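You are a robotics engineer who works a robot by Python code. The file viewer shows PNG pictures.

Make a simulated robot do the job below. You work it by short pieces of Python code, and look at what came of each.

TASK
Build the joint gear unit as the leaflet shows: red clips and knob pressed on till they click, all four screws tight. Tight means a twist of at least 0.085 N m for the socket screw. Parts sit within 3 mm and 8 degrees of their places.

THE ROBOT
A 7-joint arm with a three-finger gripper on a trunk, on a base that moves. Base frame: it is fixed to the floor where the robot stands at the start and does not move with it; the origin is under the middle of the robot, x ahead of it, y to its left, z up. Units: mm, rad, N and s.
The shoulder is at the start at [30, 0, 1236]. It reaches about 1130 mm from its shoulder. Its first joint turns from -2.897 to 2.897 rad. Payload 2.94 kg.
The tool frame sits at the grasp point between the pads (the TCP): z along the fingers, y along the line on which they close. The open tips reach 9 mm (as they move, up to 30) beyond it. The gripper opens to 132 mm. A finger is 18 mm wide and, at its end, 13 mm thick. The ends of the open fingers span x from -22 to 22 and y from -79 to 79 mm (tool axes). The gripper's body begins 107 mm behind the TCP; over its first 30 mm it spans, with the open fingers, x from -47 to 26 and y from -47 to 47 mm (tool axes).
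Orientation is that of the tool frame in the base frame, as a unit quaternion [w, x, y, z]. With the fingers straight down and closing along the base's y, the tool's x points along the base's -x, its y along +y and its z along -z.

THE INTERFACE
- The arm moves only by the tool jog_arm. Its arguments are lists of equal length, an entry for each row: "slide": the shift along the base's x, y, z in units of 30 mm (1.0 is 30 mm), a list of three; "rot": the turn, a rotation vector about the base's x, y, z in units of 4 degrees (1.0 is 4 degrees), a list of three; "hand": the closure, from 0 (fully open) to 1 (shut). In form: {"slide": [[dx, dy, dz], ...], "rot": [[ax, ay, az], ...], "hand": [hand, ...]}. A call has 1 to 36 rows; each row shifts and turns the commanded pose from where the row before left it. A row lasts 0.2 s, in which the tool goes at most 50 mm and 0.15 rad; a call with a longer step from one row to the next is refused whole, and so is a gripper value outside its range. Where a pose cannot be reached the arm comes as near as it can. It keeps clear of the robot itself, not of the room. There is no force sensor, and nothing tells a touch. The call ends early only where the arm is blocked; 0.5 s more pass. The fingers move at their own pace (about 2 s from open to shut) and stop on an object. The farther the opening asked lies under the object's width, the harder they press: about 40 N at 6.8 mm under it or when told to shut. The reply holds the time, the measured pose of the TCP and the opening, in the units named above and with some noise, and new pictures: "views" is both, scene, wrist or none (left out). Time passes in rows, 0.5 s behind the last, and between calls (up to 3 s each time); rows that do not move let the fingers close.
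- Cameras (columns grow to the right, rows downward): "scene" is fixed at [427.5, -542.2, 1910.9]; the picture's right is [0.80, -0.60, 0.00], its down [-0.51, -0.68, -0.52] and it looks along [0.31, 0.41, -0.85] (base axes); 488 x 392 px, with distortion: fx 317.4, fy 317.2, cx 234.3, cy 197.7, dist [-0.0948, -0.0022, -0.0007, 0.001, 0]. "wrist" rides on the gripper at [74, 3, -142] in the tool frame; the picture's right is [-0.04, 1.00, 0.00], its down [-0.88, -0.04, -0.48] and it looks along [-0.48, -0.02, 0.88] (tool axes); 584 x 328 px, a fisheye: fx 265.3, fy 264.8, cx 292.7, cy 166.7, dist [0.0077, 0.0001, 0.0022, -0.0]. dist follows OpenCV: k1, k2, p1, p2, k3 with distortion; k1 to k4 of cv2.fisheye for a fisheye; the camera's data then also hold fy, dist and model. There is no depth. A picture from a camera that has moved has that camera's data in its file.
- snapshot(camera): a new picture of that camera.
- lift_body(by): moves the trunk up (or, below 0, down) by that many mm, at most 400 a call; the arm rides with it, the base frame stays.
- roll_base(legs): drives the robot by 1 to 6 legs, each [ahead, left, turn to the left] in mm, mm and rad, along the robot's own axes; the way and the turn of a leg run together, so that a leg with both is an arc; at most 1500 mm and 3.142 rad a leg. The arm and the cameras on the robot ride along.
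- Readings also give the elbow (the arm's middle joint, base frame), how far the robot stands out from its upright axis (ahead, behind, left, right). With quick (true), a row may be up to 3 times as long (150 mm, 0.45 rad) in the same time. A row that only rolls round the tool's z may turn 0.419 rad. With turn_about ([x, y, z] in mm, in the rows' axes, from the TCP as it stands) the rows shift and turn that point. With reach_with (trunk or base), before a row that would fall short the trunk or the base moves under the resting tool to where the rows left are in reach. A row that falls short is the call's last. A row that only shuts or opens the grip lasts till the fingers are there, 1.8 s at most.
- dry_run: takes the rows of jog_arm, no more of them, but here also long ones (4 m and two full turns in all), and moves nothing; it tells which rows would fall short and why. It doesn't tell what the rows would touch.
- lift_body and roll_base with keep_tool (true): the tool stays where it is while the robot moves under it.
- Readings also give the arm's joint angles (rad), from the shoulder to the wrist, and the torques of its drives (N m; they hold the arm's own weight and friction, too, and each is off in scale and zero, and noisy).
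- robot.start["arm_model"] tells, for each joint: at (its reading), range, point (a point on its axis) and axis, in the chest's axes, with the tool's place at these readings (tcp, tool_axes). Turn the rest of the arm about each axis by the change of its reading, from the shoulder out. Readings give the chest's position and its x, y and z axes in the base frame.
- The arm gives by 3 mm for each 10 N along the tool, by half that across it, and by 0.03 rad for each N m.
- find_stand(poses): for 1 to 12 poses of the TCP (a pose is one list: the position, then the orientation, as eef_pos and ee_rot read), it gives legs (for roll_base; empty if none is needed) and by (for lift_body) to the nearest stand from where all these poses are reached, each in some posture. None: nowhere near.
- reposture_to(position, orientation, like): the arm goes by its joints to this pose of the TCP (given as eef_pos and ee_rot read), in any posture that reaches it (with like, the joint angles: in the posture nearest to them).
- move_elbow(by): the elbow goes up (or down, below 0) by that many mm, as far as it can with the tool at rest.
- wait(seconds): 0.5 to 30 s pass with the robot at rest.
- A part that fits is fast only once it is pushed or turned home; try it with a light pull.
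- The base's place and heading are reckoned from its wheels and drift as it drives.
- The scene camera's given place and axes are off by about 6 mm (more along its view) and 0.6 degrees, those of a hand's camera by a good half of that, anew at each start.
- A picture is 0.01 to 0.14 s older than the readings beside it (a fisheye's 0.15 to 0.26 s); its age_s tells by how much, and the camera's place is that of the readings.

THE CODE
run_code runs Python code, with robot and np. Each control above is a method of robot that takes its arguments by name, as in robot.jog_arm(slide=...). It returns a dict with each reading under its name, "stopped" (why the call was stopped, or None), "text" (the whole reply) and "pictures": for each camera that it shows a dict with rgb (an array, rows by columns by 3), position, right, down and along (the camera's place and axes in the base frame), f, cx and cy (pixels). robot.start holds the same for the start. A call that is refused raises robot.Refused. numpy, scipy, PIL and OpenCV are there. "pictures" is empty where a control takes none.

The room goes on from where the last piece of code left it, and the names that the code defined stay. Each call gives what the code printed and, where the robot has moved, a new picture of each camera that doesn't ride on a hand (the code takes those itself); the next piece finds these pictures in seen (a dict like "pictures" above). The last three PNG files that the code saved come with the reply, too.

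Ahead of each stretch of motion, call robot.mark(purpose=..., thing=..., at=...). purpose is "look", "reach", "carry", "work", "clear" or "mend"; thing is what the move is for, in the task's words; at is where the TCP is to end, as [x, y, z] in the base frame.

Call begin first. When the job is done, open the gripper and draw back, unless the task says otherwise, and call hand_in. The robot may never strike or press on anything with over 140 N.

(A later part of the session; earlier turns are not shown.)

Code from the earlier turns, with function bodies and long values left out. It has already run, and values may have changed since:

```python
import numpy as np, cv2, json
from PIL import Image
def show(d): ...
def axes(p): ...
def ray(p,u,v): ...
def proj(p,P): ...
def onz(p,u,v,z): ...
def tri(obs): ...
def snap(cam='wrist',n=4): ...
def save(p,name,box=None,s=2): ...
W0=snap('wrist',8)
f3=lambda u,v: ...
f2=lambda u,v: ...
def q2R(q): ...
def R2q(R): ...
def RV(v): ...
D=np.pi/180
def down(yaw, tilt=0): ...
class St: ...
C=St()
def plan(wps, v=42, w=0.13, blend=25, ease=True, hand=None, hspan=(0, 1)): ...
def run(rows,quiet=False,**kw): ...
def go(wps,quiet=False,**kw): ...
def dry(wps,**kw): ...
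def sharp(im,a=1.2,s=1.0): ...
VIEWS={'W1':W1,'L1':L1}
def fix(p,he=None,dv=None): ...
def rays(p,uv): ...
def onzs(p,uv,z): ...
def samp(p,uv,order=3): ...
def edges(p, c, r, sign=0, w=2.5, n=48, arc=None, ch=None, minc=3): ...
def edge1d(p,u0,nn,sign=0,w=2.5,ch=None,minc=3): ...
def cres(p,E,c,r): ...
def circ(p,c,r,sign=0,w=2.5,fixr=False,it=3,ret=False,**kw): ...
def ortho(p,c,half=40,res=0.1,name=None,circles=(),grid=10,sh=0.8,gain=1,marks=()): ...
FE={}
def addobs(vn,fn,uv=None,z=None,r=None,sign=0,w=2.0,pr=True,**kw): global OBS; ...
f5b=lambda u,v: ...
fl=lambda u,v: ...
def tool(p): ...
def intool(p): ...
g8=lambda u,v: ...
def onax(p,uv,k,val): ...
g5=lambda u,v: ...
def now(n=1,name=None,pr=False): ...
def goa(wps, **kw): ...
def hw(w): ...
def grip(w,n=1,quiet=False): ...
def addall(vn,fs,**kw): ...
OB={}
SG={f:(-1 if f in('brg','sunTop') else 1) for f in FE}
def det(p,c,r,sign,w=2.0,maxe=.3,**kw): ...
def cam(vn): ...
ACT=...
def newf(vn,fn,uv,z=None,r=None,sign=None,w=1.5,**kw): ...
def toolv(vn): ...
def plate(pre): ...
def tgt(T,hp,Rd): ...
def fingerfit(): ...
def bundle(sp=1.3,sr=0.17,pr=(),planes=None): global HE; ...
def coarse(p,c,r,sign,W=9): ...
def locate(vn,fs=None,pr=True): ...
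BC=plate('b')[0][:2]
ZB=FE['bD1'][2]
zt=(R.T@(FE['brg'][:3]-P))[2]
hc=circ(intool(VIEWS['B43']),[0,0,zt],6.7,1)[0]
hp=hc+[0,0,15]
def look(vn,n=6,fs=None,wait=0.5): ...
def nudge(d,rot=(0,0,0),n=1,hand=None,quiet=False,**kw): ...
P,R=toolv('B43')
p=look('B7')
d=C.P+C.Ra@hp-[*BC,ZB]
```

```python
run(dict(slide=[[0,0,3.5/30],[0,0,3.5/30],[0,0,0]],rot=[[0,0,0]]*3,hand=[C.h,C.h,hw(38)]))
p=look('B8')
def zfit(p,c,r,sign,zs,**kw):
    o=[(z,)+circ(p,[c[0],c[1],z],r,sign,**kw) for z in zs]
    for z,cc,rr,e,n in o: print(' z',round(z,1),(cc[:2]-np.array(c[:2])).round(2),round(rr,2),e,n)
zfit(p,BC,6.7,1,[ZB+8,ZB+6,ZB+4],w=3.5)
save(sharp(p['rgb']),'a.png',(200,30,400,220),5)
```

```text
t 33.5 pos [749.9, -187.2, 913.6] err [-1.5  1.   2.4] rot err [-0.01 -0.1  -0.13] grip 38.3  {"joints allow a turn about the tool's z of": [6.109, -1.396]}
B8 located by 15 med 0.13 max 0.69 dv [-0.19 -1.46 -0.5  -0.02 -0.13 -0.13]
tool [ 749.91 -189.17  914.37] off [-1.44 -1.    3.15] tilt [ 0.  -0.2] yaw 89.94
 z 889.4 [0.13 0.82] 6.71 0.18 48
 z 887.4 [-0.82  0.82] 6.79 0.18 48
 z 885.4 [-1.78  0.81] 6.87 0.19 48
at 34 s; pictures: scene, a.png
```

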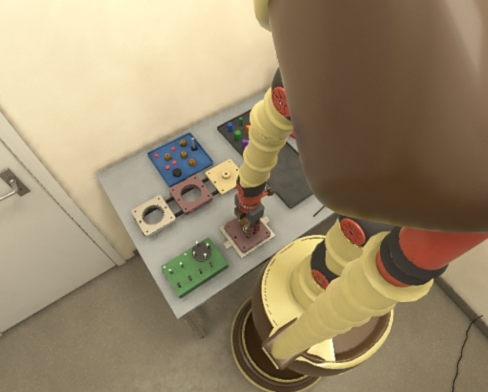

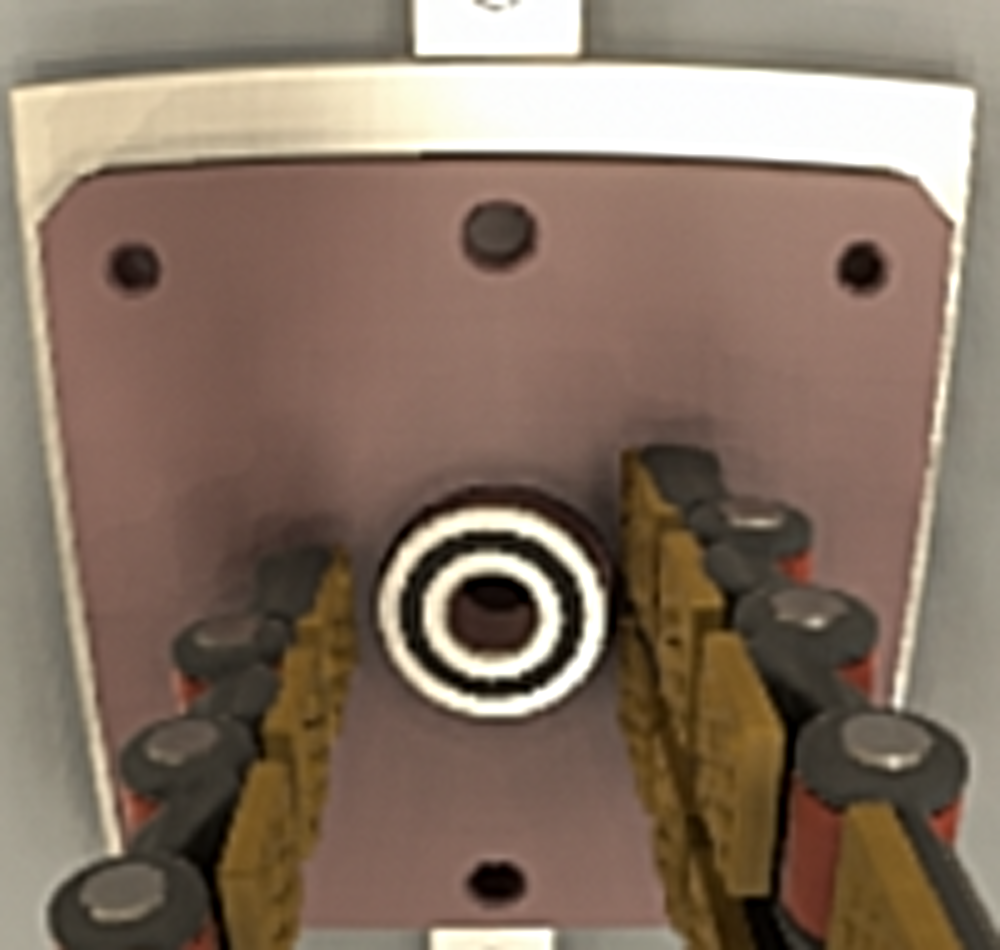

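```python
robot.mark(purpose='work',thing='bearing',at=[*BC,917])
nudge([-0.7,-0.9,10],n=1,quiet=True); grip(20,quiet=True)
nudge([0,0,-12],n=3)
p=look('B9'); print('tool above base',C.P[2]-ZB)
zfit(p,BC,6.7,1,[ZB+8,ZB+6,ZB+4],w=3.5)
save(sharp(p['rgb']),'a.png',(200,30,400,220),5)
```

```text
t 34.9 pos [748.2, -189.1, 923.7] err [-2.5 -0.   2.5] rot err [-0.01 -0.1  -0.13] grip 38.3  {"joints allow a turn about the tool's z of": [5.061, -1.396]}
t 35.6 pos [748.1, -188.6, 923.3] err [-2.6  0.5  2.1] rot err [-0.12 -0.21 -0.13] grip 19.9  {"joints allow a turn about the tool's z of": [5.061, -1.396]}
t 36.4 pos [747.5, -189.2, 917.4] err [-3.2 -0.1  8.2] rot err [-0.01 -0.21 -0.13] grip 19.9  {"joints allow a turn about the tool's z of": [6.283, -1.396]}
B9 located by 14 med 0.11 max 0.29 dv [ 0.57 -0.28 -0.11 -0.01 -0.1   0.12]
tool [ 748.8  -189.96  916.6 ] off [-1.85 -0.9   7.38] tilt [-0.03 -0.24] yaw 89.98
tool above base 35.2250914046341
 z 889.4 [ 1.36 -0.16] 6.59 0.19 48
 z 887.4 [ 0.44 -0.18] 6.67 0.19 48
 z 885.4 [-0.47 -0.18] 6.75 0.19 48
at 37 s; pictures: scene, a.png
```

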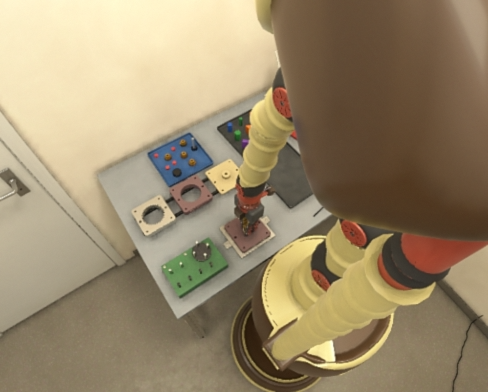

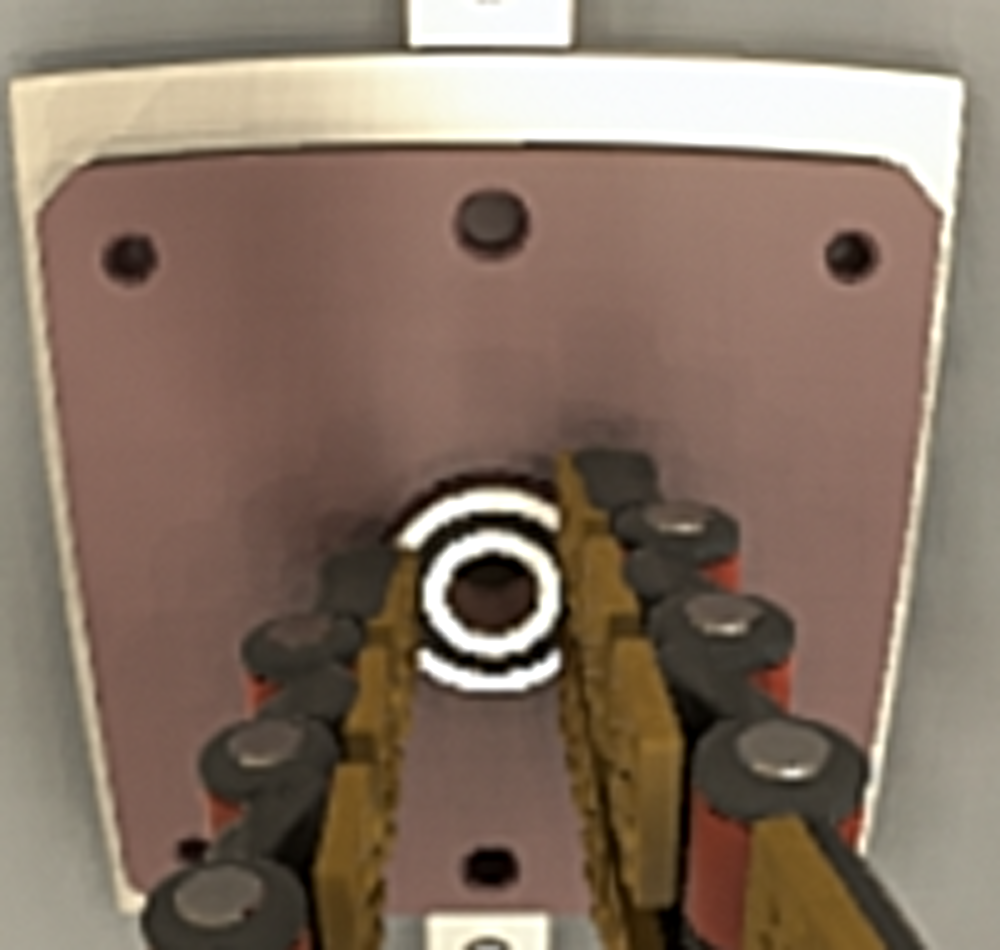

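```python
nudge([0,0,-8],n=2)
p=look('B10'); print('tool above base',C.P[2]-ZB)
zfit(p,BC,6.7,1,[ZB+6,ZB+4],w=3.5); print(C.last['joint torques'])
```

```text
t 37.6 pos [747.5, -188.8, 917.1] err [-3.2  0.3 15.9] rot err [-0.12 -0.21 -0.13] grip 20.4  {"joints allow a turn about the tool's z of": [6.283, -1.396]}
B10 located by 14 med 0.06 max 0.21 dv [ 1.32  0.19 -0.4  -0.03 -0.13  0.02]
tool [ 748.7  -189.71  916.48] off [-1.96 -0.64 15.25] tilt [ 0.07 -0.43] yaw 89.95
tool above base 35.09786059137548
 z 887.4 [ 0.36 -0.25] 6.64 0.19 48
 z 885.4 [-0.55 -0.26] 6.72 0.19 48
[-0.45, -6.01, -5.76, -3.28, -0.02, -1.13, -0.06]
at 38 s; pictures: scene
```

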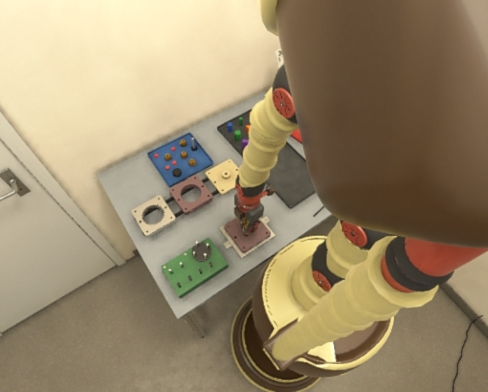

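```python
w1=cam('W1'); b1=cam('B1')
for n,a,b in [('pin+x',(884,370),(853,812)),('pin-y',(933,315),(922,853)),('pin-x',(960,390),(857,888)),('pin+y',(910,443),(791,852)),('stud',(928,435),(807,858)),('screw1',(935,229),(1007,836)),('screw2',(992,248),(996,892)),('gcorner',(771,426),(767,702))]:
    X,e=tri([(w1,*f5b(*a)),(b1,*f3(*b))]); print(n,X.round(1),np.round(e,1))
for n,a in [('dowel1',(1025,395)),('dowel2',(1072,410)),('s3',(1040,266)),('s4',(1087,288))]:
    print(n,[onz(w1,*f5b(*a),z).round(1) for z in (920,930,940)])
save(sharp(b1['rgb']),'a.png',(230,205,370,310),10)
w0=fix(W0); save(sharp(W0['rgb']),'b.png',(305,80,395,200),10)
```

```text
pin+x [ 586.4 -169.   921.1] [0.1 0.1]
pin-y [ 567.3 -195.   927.6] [0.  0.1]
pin-x [ 538.8 -167.6  925. ] [0. 0.]
pin+y [ 571.7 -143.6  929.4] [0.2 0.4]
stud [ 519.2 -142.4  894.7] [0.1 0.1]
screw1 [ 559.4 -229.6  915.9] [0.4 0.7]
screw2 [ 515.8 -228.4  914.4] [0.1 0.1]
gcorner [ 612.1 -134.9  884.8] [0.1 0.1]
dowel1 [array([ 483.4, -170.9,  920. ]), array([ 497.2, -171.8,  930. ]), array([ 511. , -172.6,  940. ])]
dowel2 [array([ 442.4, -169.2,  920. ]), array([ 457.3, -170.1,  930. ]), array([ 472.1, -171. ,  940. ])]
s3 [array([ 485.7, -227. ,  920. ]), array([ 499.5, -226.4,  930. ]), array([ 513.2, -225.8,  940. ])]
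s4 [array([ 445.3, -224.2,  920. ]), array([ 460.1, -223.7,  930. ]), array([ 474.8, -223.2,  940. ])]
at 38 s; pictures: a.png, b.png
```

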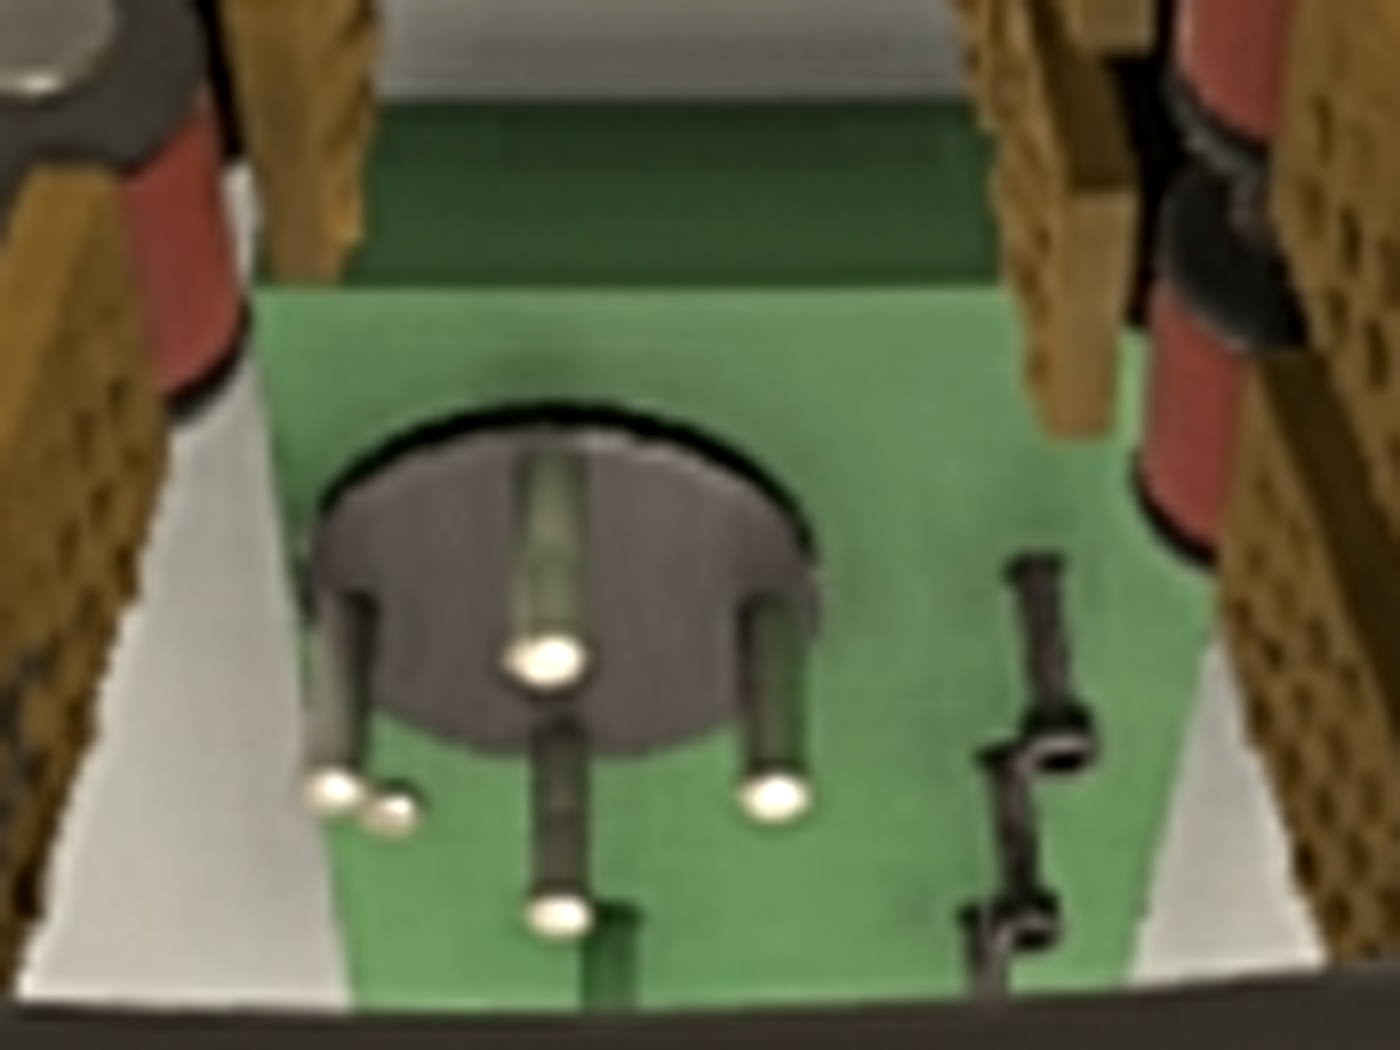

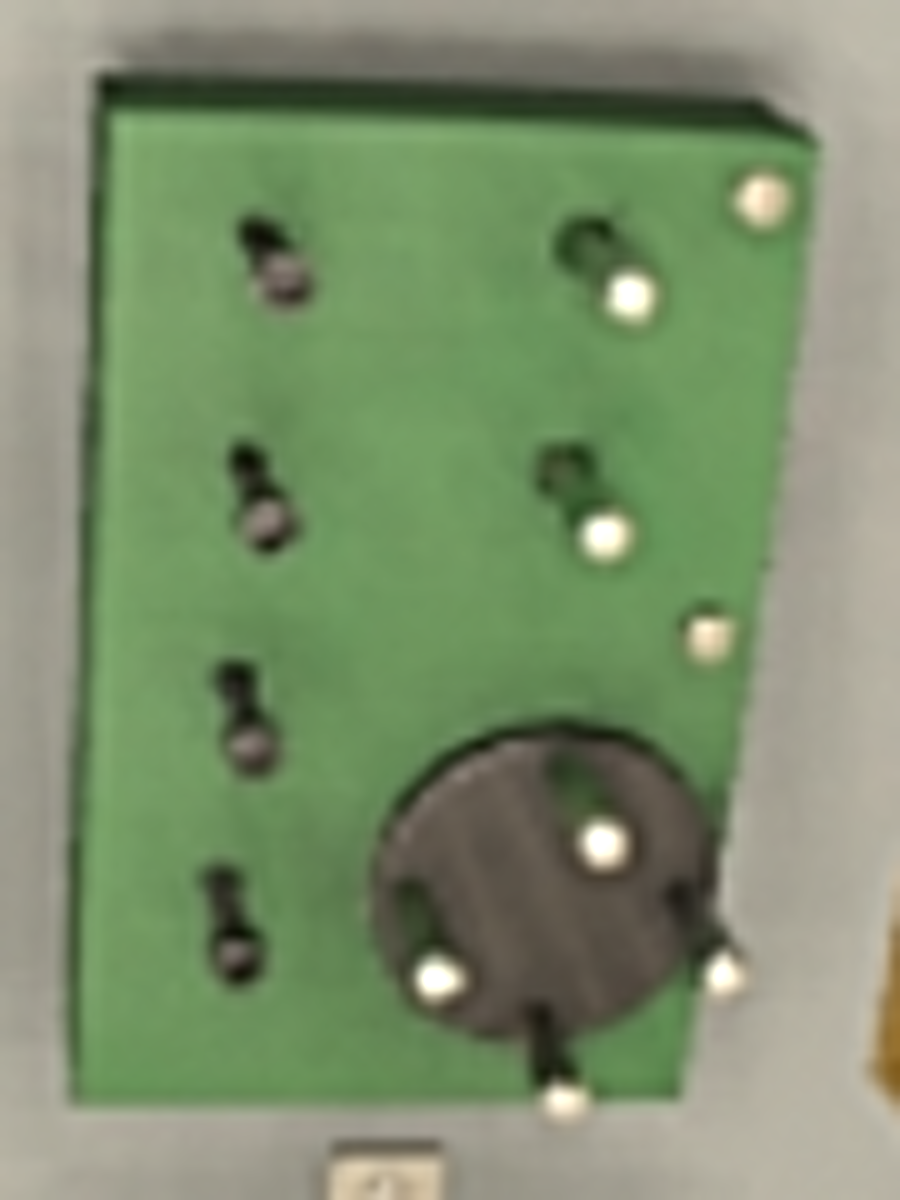

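```python
C.e=np.array([-1.5,-1.2,2.5])
robot.mark(purpose='reach',thing='carrier',at=[565,-169,920])
goa([([748,-190,965],down(88)),([565,-169,985],down(45))],hand=hw(76),blend=35,hspan=(0.15,1))
p=look('C1'); save(p,'a.png',None,3)
```

```text
t 40.5 pos [564.7, -167.5, 985.3] err [-1.8  0.3  2.8] rot err [ 0.15  0.03 -0.09] grip 76.7  {"joints allow a turn about the tool's z of": [3.316, -2.618]}
C1 located by 17 med 0.14 max 0.24 dv [ 1.15 -0.67  0.1  -0.23  0.03 -0.  ]
tool [ 564.61 -169.15  985.19] off [-1.89 -1.35  2.69] tilt [-0.36  0.08] yaw 45.08
at 41 s; pictures: scene, a.png
```

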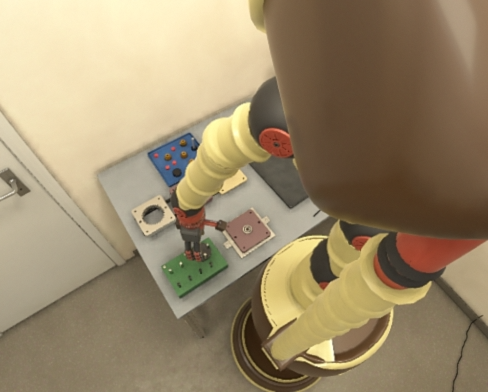

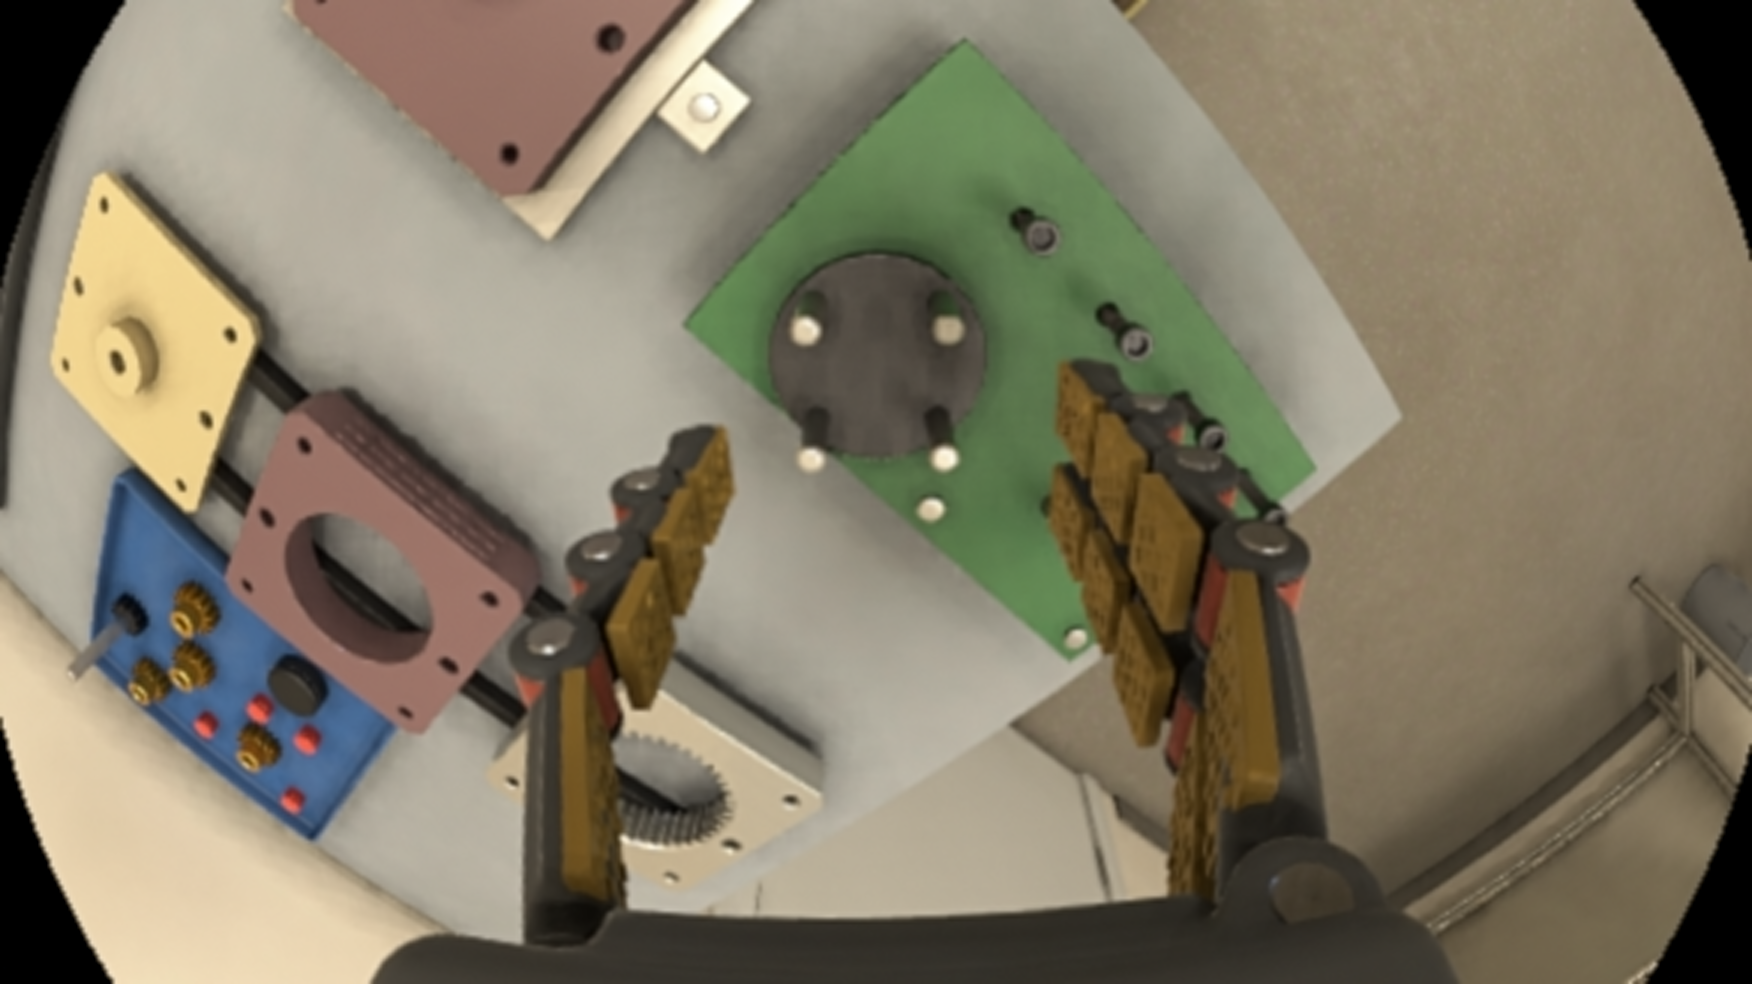

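```python
def pt3(fn,obs,r,sign,w=1.5,**kw):
    X,e=tri([(cam(v),*uv) for v,uv in obs]); FE[fn]=np.r_[X,r]; SG[fn]=sign
    for v,uv in obs: newf(v,fn,uv,w=w,**kw)
    o=[(cam(v),*OB[v,fn]) for v,uv in obs if (v,fn) in OB]
    if len(o)>1: X,e=tri(o); FE[fn][:3]=X
    print('=>',fn,X.round(2),np.round(e,2))
pt3('pinE',[('C1',f3(806,331)),('B1',f3(853,812)),('W1',f5b(884,370))],3.7,-1,maxe=.4)
pt3('pinS',[('C1',f3(949,329)),('B1',f3(922,853)),('W1',f5b(933,315))],3.7,-1,maxe=.4)
pt3('pinW',[('C1',f3(945,459)),('B1',f3(857,888)),('W1',f5b(960,390))],3.7,-1,maxe=.4)
pt3('pinN',[('C1',f3(811,460)),('B1',f3(791,852)),('W1',f5b(910,443))],3.7,-1,maxe=.4)
pt3('stud1',[('C1',f3(931,510)),('W1',f5b(928,435))],4,-1,maxe=.4)
pt3('stud2',[('C1',f3(1076,637)),('W1',f5b(1024,460))],4,-1,maxe=.4)
c1=cam('C1')
print(tri([(c1,*f3(684,324)),(cam('W1'),*f5b(771,426)),(cam('B1'),*f3(767,702))]),tri([(c1,*f3(965,38)),(cam('W1'),*f5b(808,133))]))
print(tri([(c1,*f3(1041,236)),(cam('W1'),*f5b(935,229)),(cam('B1'),*f3(1007,836))]),tri([(c1,*f3(1135,343)),(cam('W1'),*f5b(992,248)),(cam('B1'),*f3(996,892))]))
cc=np.mean([FE[f][:3] for f in('pinE','pinS','pinW','pinN')],0); print(cc)
for z in (886,890,894):
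    print(z,circ(c1,[cc[0],cc[1],z],32,0,w=3,arc=[(60,200)]),circ(cam('B1'),[cc[0],cc[1],z],32,0,w=2,fixr=True,arc=[(140,220)]))
ortho(c1,[cc[0],cc[1],891],half=75,res=.15,name='a.png',circles=[(cc[0],cc[1],32)])
```

```text
C1 pinE [ 595.26 -169.52  928.52] 3.61 0.23
B1 pinE [ 595.09 -169.85  928.52] 3.82 0.13
W1 pinE [ 594.97 -169.74  928.52] 3.52 0.09
=> pinE [ 595.32 -169.75  928.8 ] [0.19 0.13 0.01]
C1 pinS [ 568.36 -194.77  928.34] 3.8 0.17
B1 pinS [ 567.67 -194.93  928.34] 3.56 0.24
W1 pinS [ 568.38 -194.74  928.34] 3.36 0.17
=> pinS [ 568.49 -194.83  928.71] [0.04 0.17 0.1 ]
C1 pinW [ 542.75 -167.61  927.69] 3.42 0.19
B1 pinW [ 541.88 -168.    927.69] 3.74 0.14
W1 pinW [ 542.15 -167.94  927.69] 3.41 0.16
=> pinW [ 543.12 -168.    928.53] [0.16 0.09 0.02]
C1 pinN [ 569.98 -142.46  928.32] 3.35 0.14
B1 pinN not found
W1 pinN [ 570.58 -143.23  928.32] 3.17 0.17
=> pinN [ 570.09 -142.82  928.17] [0.49 0.21]
C1 stud1 [ 520.21 -141.75  896.01] 4.11 0.1
W1 stud1 [ 520.36 -142.21  896.01] 3.38 0.09
=> stud1 [ 520.37 -142.02  896.15] [0.22 0.1 ]
C1 stud2 [ 438.46 -138.36  894.24] 4.34 0.22
W1 stud2 [ 438.83 -138.35  894.24] 3.73 0.14
=> stud2 [ 438.13 -138.23  893.78] [0.04 0.02]
(array([ 620.46459442, -136.61087589,  893.6316028 ]), [0.14476653224716696, 0.18050321076602208, 0.40532042746735236]) (array([ 616.36274385, -255.27931068,  893.47215511]), [0.45310208984019623, 0.19476932580716855])
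(array([ 567.085049  , -228.93523502,  922.01839186]), [0.18966049700647772, 0.48599810676928107, 0.7341274473609202]) (array([ 526.43158741, -227.54345261,  921.94332194]), [0.196093822445204, 0.32036887322134383, 0.5076565389386823])
[ 569.25554182 -168.85058615  928.54972066]
886 (array([ 580.19990107, -180.45155263,  886.        ]), np.float64(42.6117333096086), 0.59, 7) (array([ 569.97160192, -172.53453735,  886.        ]), 32, 0.27, 3)
890 (array([ 568.24794878, -167.19544903,  890.        ]), np.float64(34.85477626890882), 0.6, 15) (array([ 565.65956638, -161.47160653,  890.        ]), 32, 0.37, 5)
894 (array([ 568.55745616, -167.66585935,  894.        ]), np.float64(33.96071967631538), 0.48, 12) (array([ 568.14441612, -152.22598156,  894.        ]), 32, 0.73, 7)
at 41 s; pictures: a.png
```

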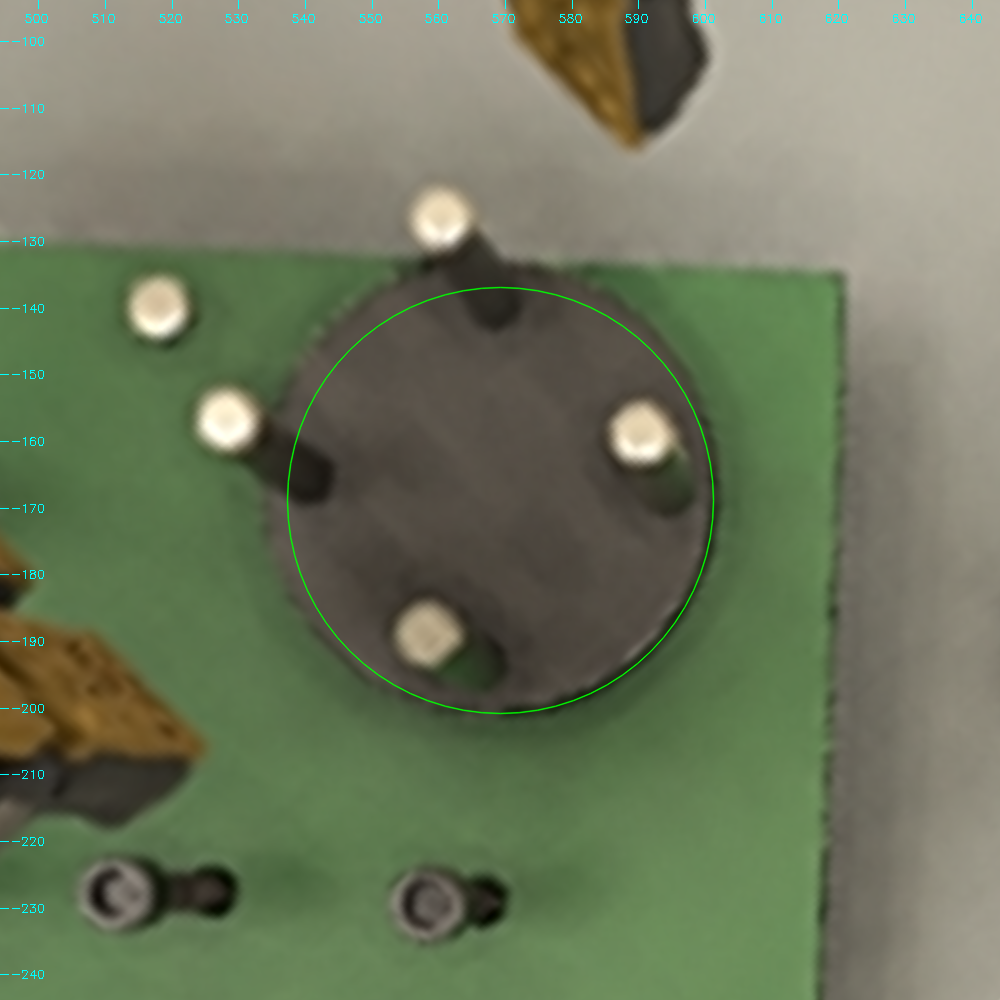

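```python
ACT|={'stud1','stud2'}
for z in (897,898.5,900): print(z,circ(c1,[cc[0],cc[1],z],32.5,0,w=1.5,arc=[(0,70),(110,150),(185,260)]))
pt=intool(VIEWS['C1']); print(onax(pt,f3(724,427),0,9),onax(pt,f3(724,427),1,-38.35),onax(pt,f3(1060,364),0,22),onax(pt,f3(1060,364),1,38.35))
def tipz(w): return 30.2-80+np.sqrt(80**2-(w/2-12)**2)
print([round(tipz(w),1) for w in (0,20,44,65,76,120,132)])
ZG=893.5
goa([([cc[0],cc[1],950],down(45)),([cc[0],cc[1],ZG+0.8+tipz(64)],down(45))],v=25,blend=10)
p=look('C2',fs=list(ACT)+['pinE','pinS','pinW','pinN']); save(sharp(p['rgb']),'a.png',(180,60,420,230),5)
```

```text
897 (array([ 569.37750715, -168.49640461,  897.        ]), np.float64(33.38612603721242), 0.44, 24)
898.5 (array([ 569.71277521, -168.85473036,  898.5       ]), np.float64(33.170772433288185), 0.44, 24)
900 (array([ 570.05584913, -169.21176222,  900.        ]), np.float64(32.95902709367953), 0.43, 24)
[  9.         -38.97625524  25.98721244] [ 10.11312064 -38.35        23.32504996] [22.         38.01238865 24.61723407] [21.4841192  38.35       26.11884787]
[np.float64(29.3), np.float64(30.2), np.float64(29.6), np.float64(27.5), np.float64(25.9), np.float64(14.2), np.float64(9.2)]
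t 42.1 pos [568.8, -167.3, 923.7] err [-2.3  0.2  4.4] rot err [-0.11  0.16 -0.01] grip 76.7  {"joints allow a turn about the tool's z of": [3.316, -2.618]}
C2 located by 15 med 0.12 max 0.59 dv [ 1.44 -2.71 -1.4   0.12 -0.03  0.16]
tool [ 569.72 -169.34  922.57] off [-1.42 -1.84  3.29] tilt [-0.19  0.1 ] yaw 45.08
at 43 s; pictures: scene, a.png
```

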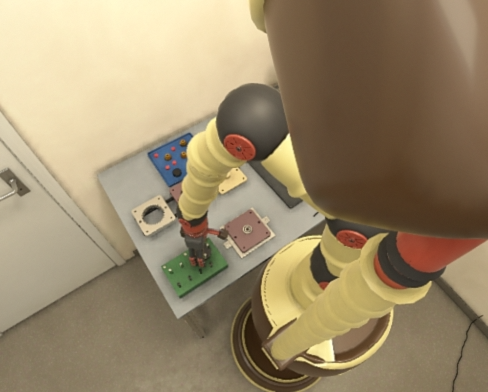

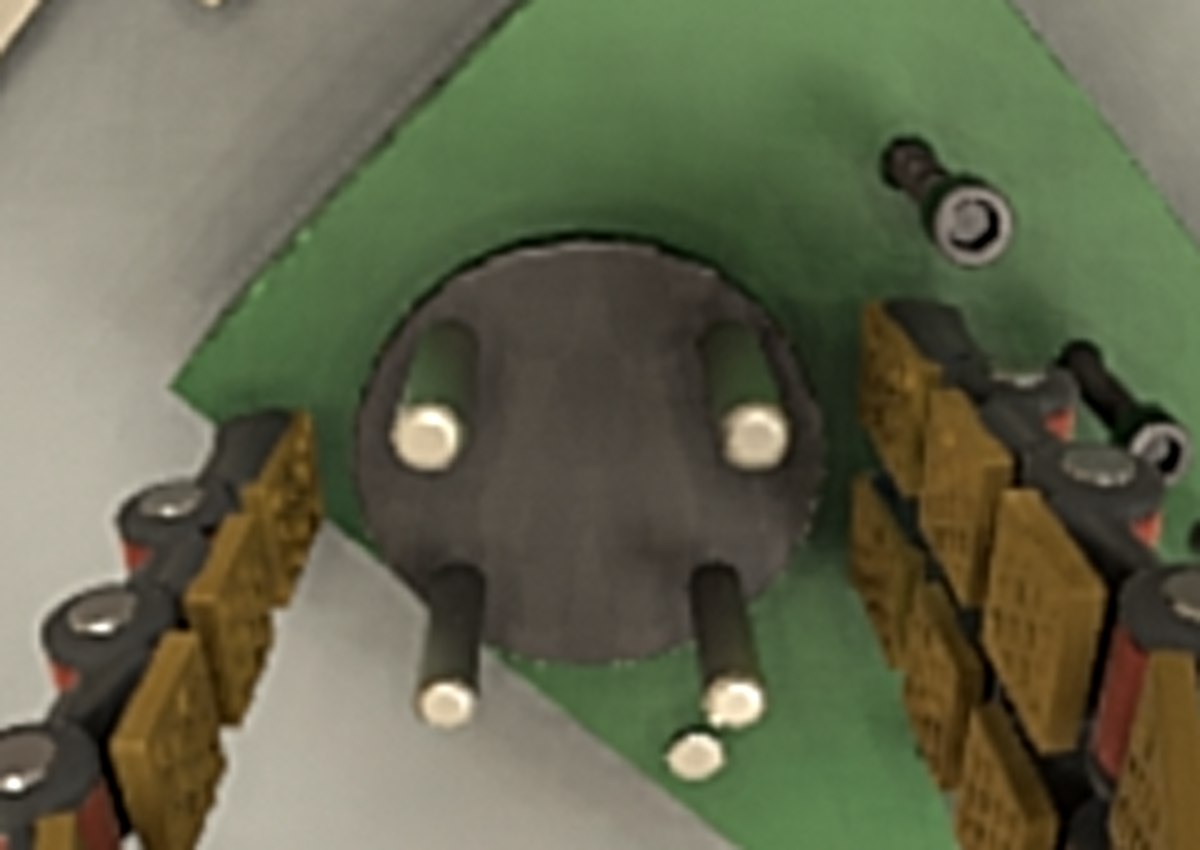

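```python
nudge([-.3,.3,-1.1],quiet=True); grip(57)
p=look('C3',fs=list(ACT)+['pinE','pinS','pinW','pinN'],wait=0)
P,R=toolv('C3'); ztp=(R.T@(cc-P))[2]; print('pin tops in tool',ztp)
robot.mark(purpose='carry',thing='carrier',at=[*BC,914])
goa([([C.P[0],C.P[1],975],down(45)),([BC[0],BC[1],975],down(45))],v=35,blend=18)
p=look('C4'); save(p,'a.png',None,3)
pt=intool(VIEWS['C4']); q=[circ(pt,[a*18.4,b*18.4,ztp],3.8,-1,w=3) for a in(1,-1) for b in(1,-1)]
for x in q: print(x)
hc=np.mean([x[0] for x in q],0); print(hc)
```

```text
t 43.0 pos [568.8, -167.2, 923.6] err [-2.   0.   5.4] rot err [-0.11  0.16 -0.01] grip 76.7  {"joints allow a turn about the tool's z of": [3.316, -2.618]}
t 44.9 pos [567.3, -166.8, 924.3] err [-3.5  0.4  6.1] rot err [-0.35 -0.11 -0.01] grip 64.8  {"joints allow a turn about the tool's z of": [3.316, -2.618]}
C3 located by 14 med 0.12 max 0.46 dv [ 0.53 -2.82 -0.82 -0.08  0.01  0.19]
tool [ 568.88 -168.36  924.57] off [-1.97 -1.16  6.4 ] tilt [ 0.06 -0.16] yaw 45.13
pin tops in tool -3.9746633059263434
t 46.9 pos [749.4, -190.4, 970.6] err [-1.7 -1.1  2. ] rot err [-0.   -0.14 -0.03] grip 64.8  {"joints allow a turn about the tool's z of": [3.665, -2.094]}
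C4 located by 14 med 0.09 max 0.43 dv [ 1.92 -0.43 -0.32 -0.06  0.15 -0.03]
tool [ 749.39 -190.98  970.71] off [-1.75 -1.67  2.11] tilt [0.08 0.4 ] yaw 44.94
(array([17.92841037, 18.74068801, -3.97466331]), np.float64(3.6686342971851436), 0.41, 48)
(array([ 19.54983028, -18.07430575,  -3.97466331]), np.float64(3.5671000872742717), 0.53, 47)
(array([-18.87340284,  17.73964956,  -3.97466331]), np.float64(3.1930745577640027), 0.54, 48)
(array([-16.93808532, -18.91411233,  -3.97466331]), np.float64(3.4713381822404066), 0.53, 48)
[ 0.41668812 -0.12702013 -3.97466331]
at 47 s; pictures: scene, a.png
```

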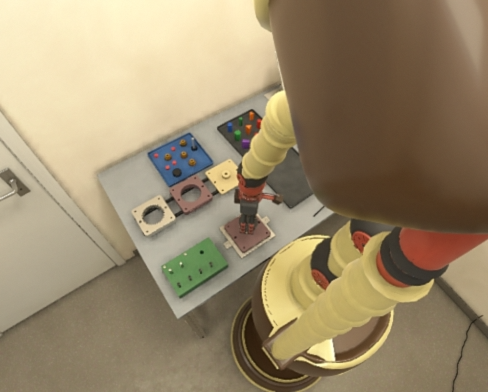

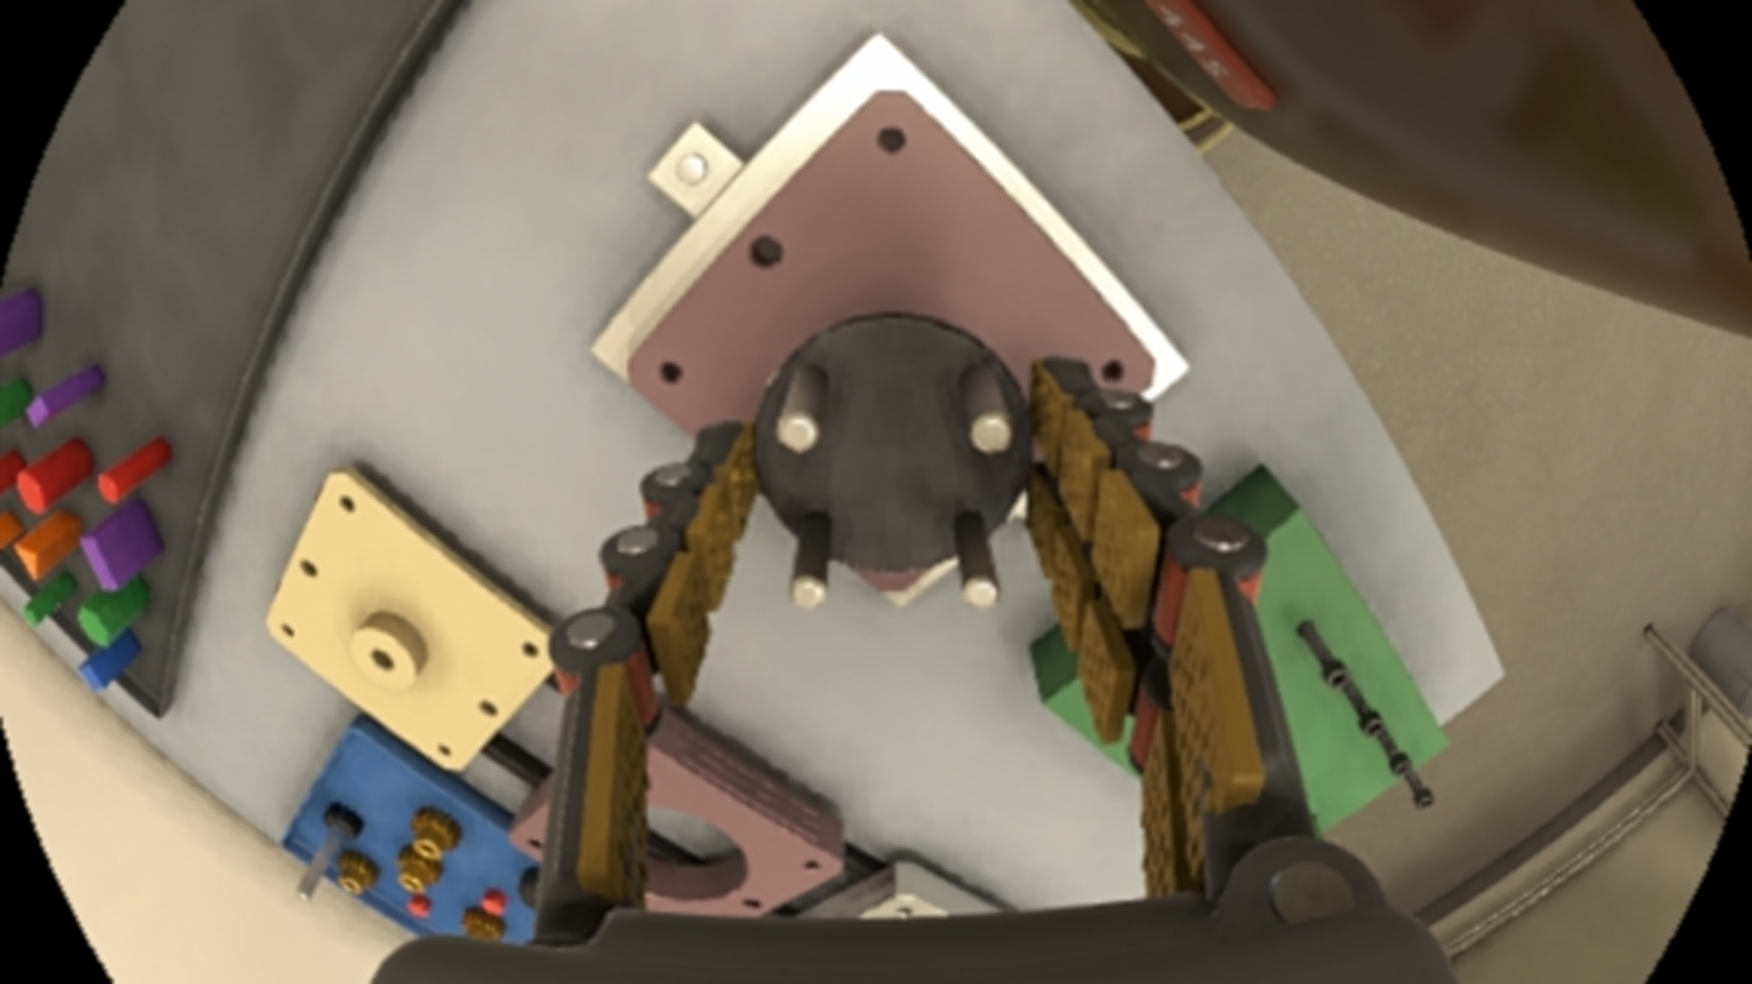

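```python
pt=intool(VIEWS['C4'])
q=[circ(pt,[a*18.4,b*18.4,ztp],4,-1,w=3,ch=[.3,.5,.2]) for a in(1,-1) for b in(1,-1)]
print(circ(pt,[0,0,ztp+29.5],33,0,w=1.5,arc=[(-80,-45),(45,80),(100,120),(160,200),(240,260)]))
im=ortho(pt,[0,0,ztp+29.5],half=45,res=.1,circles=[(hc[0],hc[1],33)]+[(x[0][0],x[0][1],4) for x in q],gain=1.6)
im2=ortho(pt,[0,0,ztp],half=45,res=.1,circles=[(x[0][0],x[0][1],4) for x in q],gain=1)
Image.fromarray(np.hstack([im,im2])).save('a.png')
hp=np.array([hc[0],hc[1],44.]); Rd=down(45)
goa([(tgt([*BC,ZB+5+4],hp,Rd),Rd)],v=25)
p=look('C5'); d=C.P+C.Ra@hp-[*BC,ZB+5]; print('bottom',d.round(2))
```

```text
(array([ 0.74452682,  0.04797686, 25.52533669]), np.float64(32.95731741236457), 0.56, 20)
t 48.5 pos [748.0, -189.1, 934.9] err [-2.5 -0.5  2.6] rot err [ 0.09 -0.08 -0.19] grip 64.8  {"joints allow a turn about the tool's z of": [4.014, -2.094]}
C5 located by 10 med 0.11 max 0.28 dv [ 1.91 -1.06 -0.04 -0.21  0.06  0.08]
tool [ 748.96 -189.09  934.76] off [-1.57 -0.5   2.5 ] tilt [-0.21 -0.19] yaw 44.94
bottom [0.01 1.02 4.39]
at 49 s; pictures: scene, a.png
```

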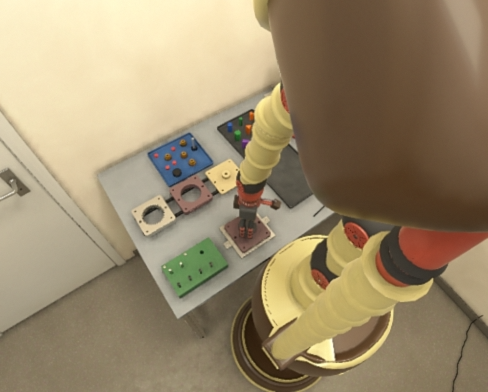

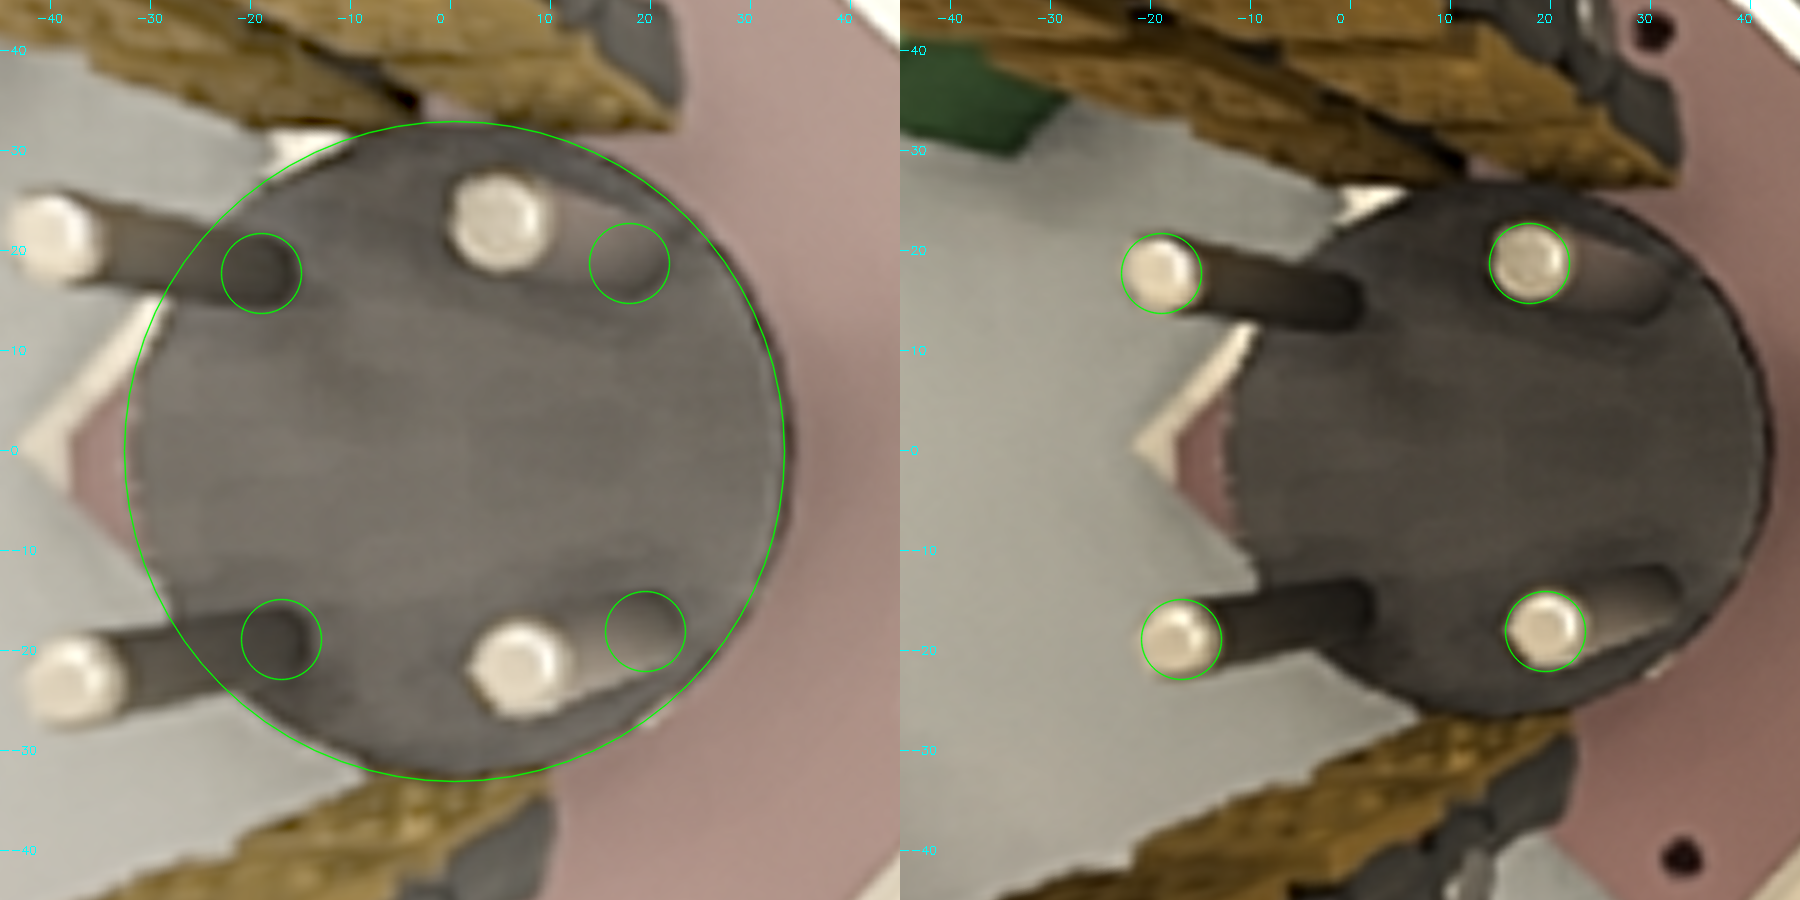

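```python
robot.mark(purpose='work',thing='carrier',at=[*BC,917])
nudge([0,-1.2,-3],quiet=True); 
p=look('C6'); d=C.P+C.Ra@hp-[*BC,ZB+5]; print('bottom',d.round(2))
if np.hypot(d[0],d[1]+.15)<0.9:
    nudge([-d[0],-d[1]-.15,-2],quiet=True); nudge([0,0,-8],n=3)
    p=look('C7'); d=C.P+C.Ra@hp-[*BC,ZB+5]; print('bottom',d.round(2))
```

```text
t 49.7 pos [747.9, -189.7, 930.3] err [-2.6  0.1  1. ] rot err [ 0.09 -0.08 -0.19] grip 64.8  {"joints allow a turn about the tool's z of": [4.014, -2.094]}
C6 located by 11 med 0.1 max 0.36 dv [ 0.86 -0.93 -0.97 -0.06 -0.01  0.09]
tool [ 748.09 -190.63  930.8 ] off [-2.44 -0.85  1.54] tilt [-0.11 -0.03] yaw 44.92
bottom [-0.78 -0.4   0.42]
t 50.7 pos [748.6, -189.1, 928.8] err [-2.7  0.4  1.5] rot err [ 0.09 -0.08 -0.19] grip 64.8  {"joints allow a turn about the tool's z of": [4.014, -2.094]}
t 51.8 pos [748.1, -189.4, 922.2] err [-3.2  0.1  2.9] rot err [ 0.24 -0.02 -0.09] grip 64.8  {"joints allow a turn about the tool's z of": [3.84, -2.094]}
C7 located by 9 med 0.08 max 0.31 dv [ 0.35 -0.91 -2.4   0.17 -0.03  0.01]
tool [ 749.11 -189.66  920.78] off [-2.2  -0.12  1.52] tilt [-0.22  0.2 ] yaw 44.82
bottom [ 0.16  0.75 -9.6 ]
at 52 s; pictures: scene
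```

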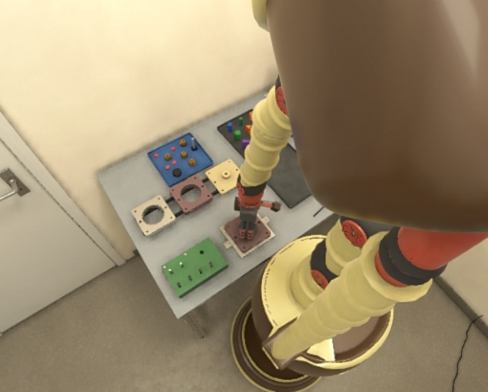

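```python
nudge([0,-.4,-8],n=3)
p=look('C8'); d=C.P+C.Ra@hp-[*BC,ZB+5]; print('bottom',d.round(2))
pt=intool(VIEWS['C8']); q=[circ(pt,[a*18.4,b*18.4,ztp],3.8,-1,w=3) for a in(1,-1) for b in(1,-1)]; print(np.mean([x[0] for x in q],0),'pin tops above base',C.P[2]-ztp-ZB)
save(sharp(p['rgb']),'a.png',(160,10,440,230),4)
```

```text
t 53.0 pos [748.1, -188.8, 917.3] err [-3.2  1.1  6. ] rot err [ 0.24 -0.02 -0.2 ] grip 64.8  {"joints allow a turn about the tool's z of": [3.84, -2.094]}
C8 located by 10 med 0.14 max 1.13 dv [ 0.6  -0.58 -0.62 -0.02  0.01  0.03]
tool [ 749.54 -190.34  916.18] off [-1.77 -0.41  4.91] tilt [-0.18  0.03] yaw 44.93
bottom [  0.61  -0.06 -14.2 ]
[ 0.22173509 -0.24871315 -3.97466331] pin tops above base 38.77346066750977
at 54 s; pictures: scene, a.png
```

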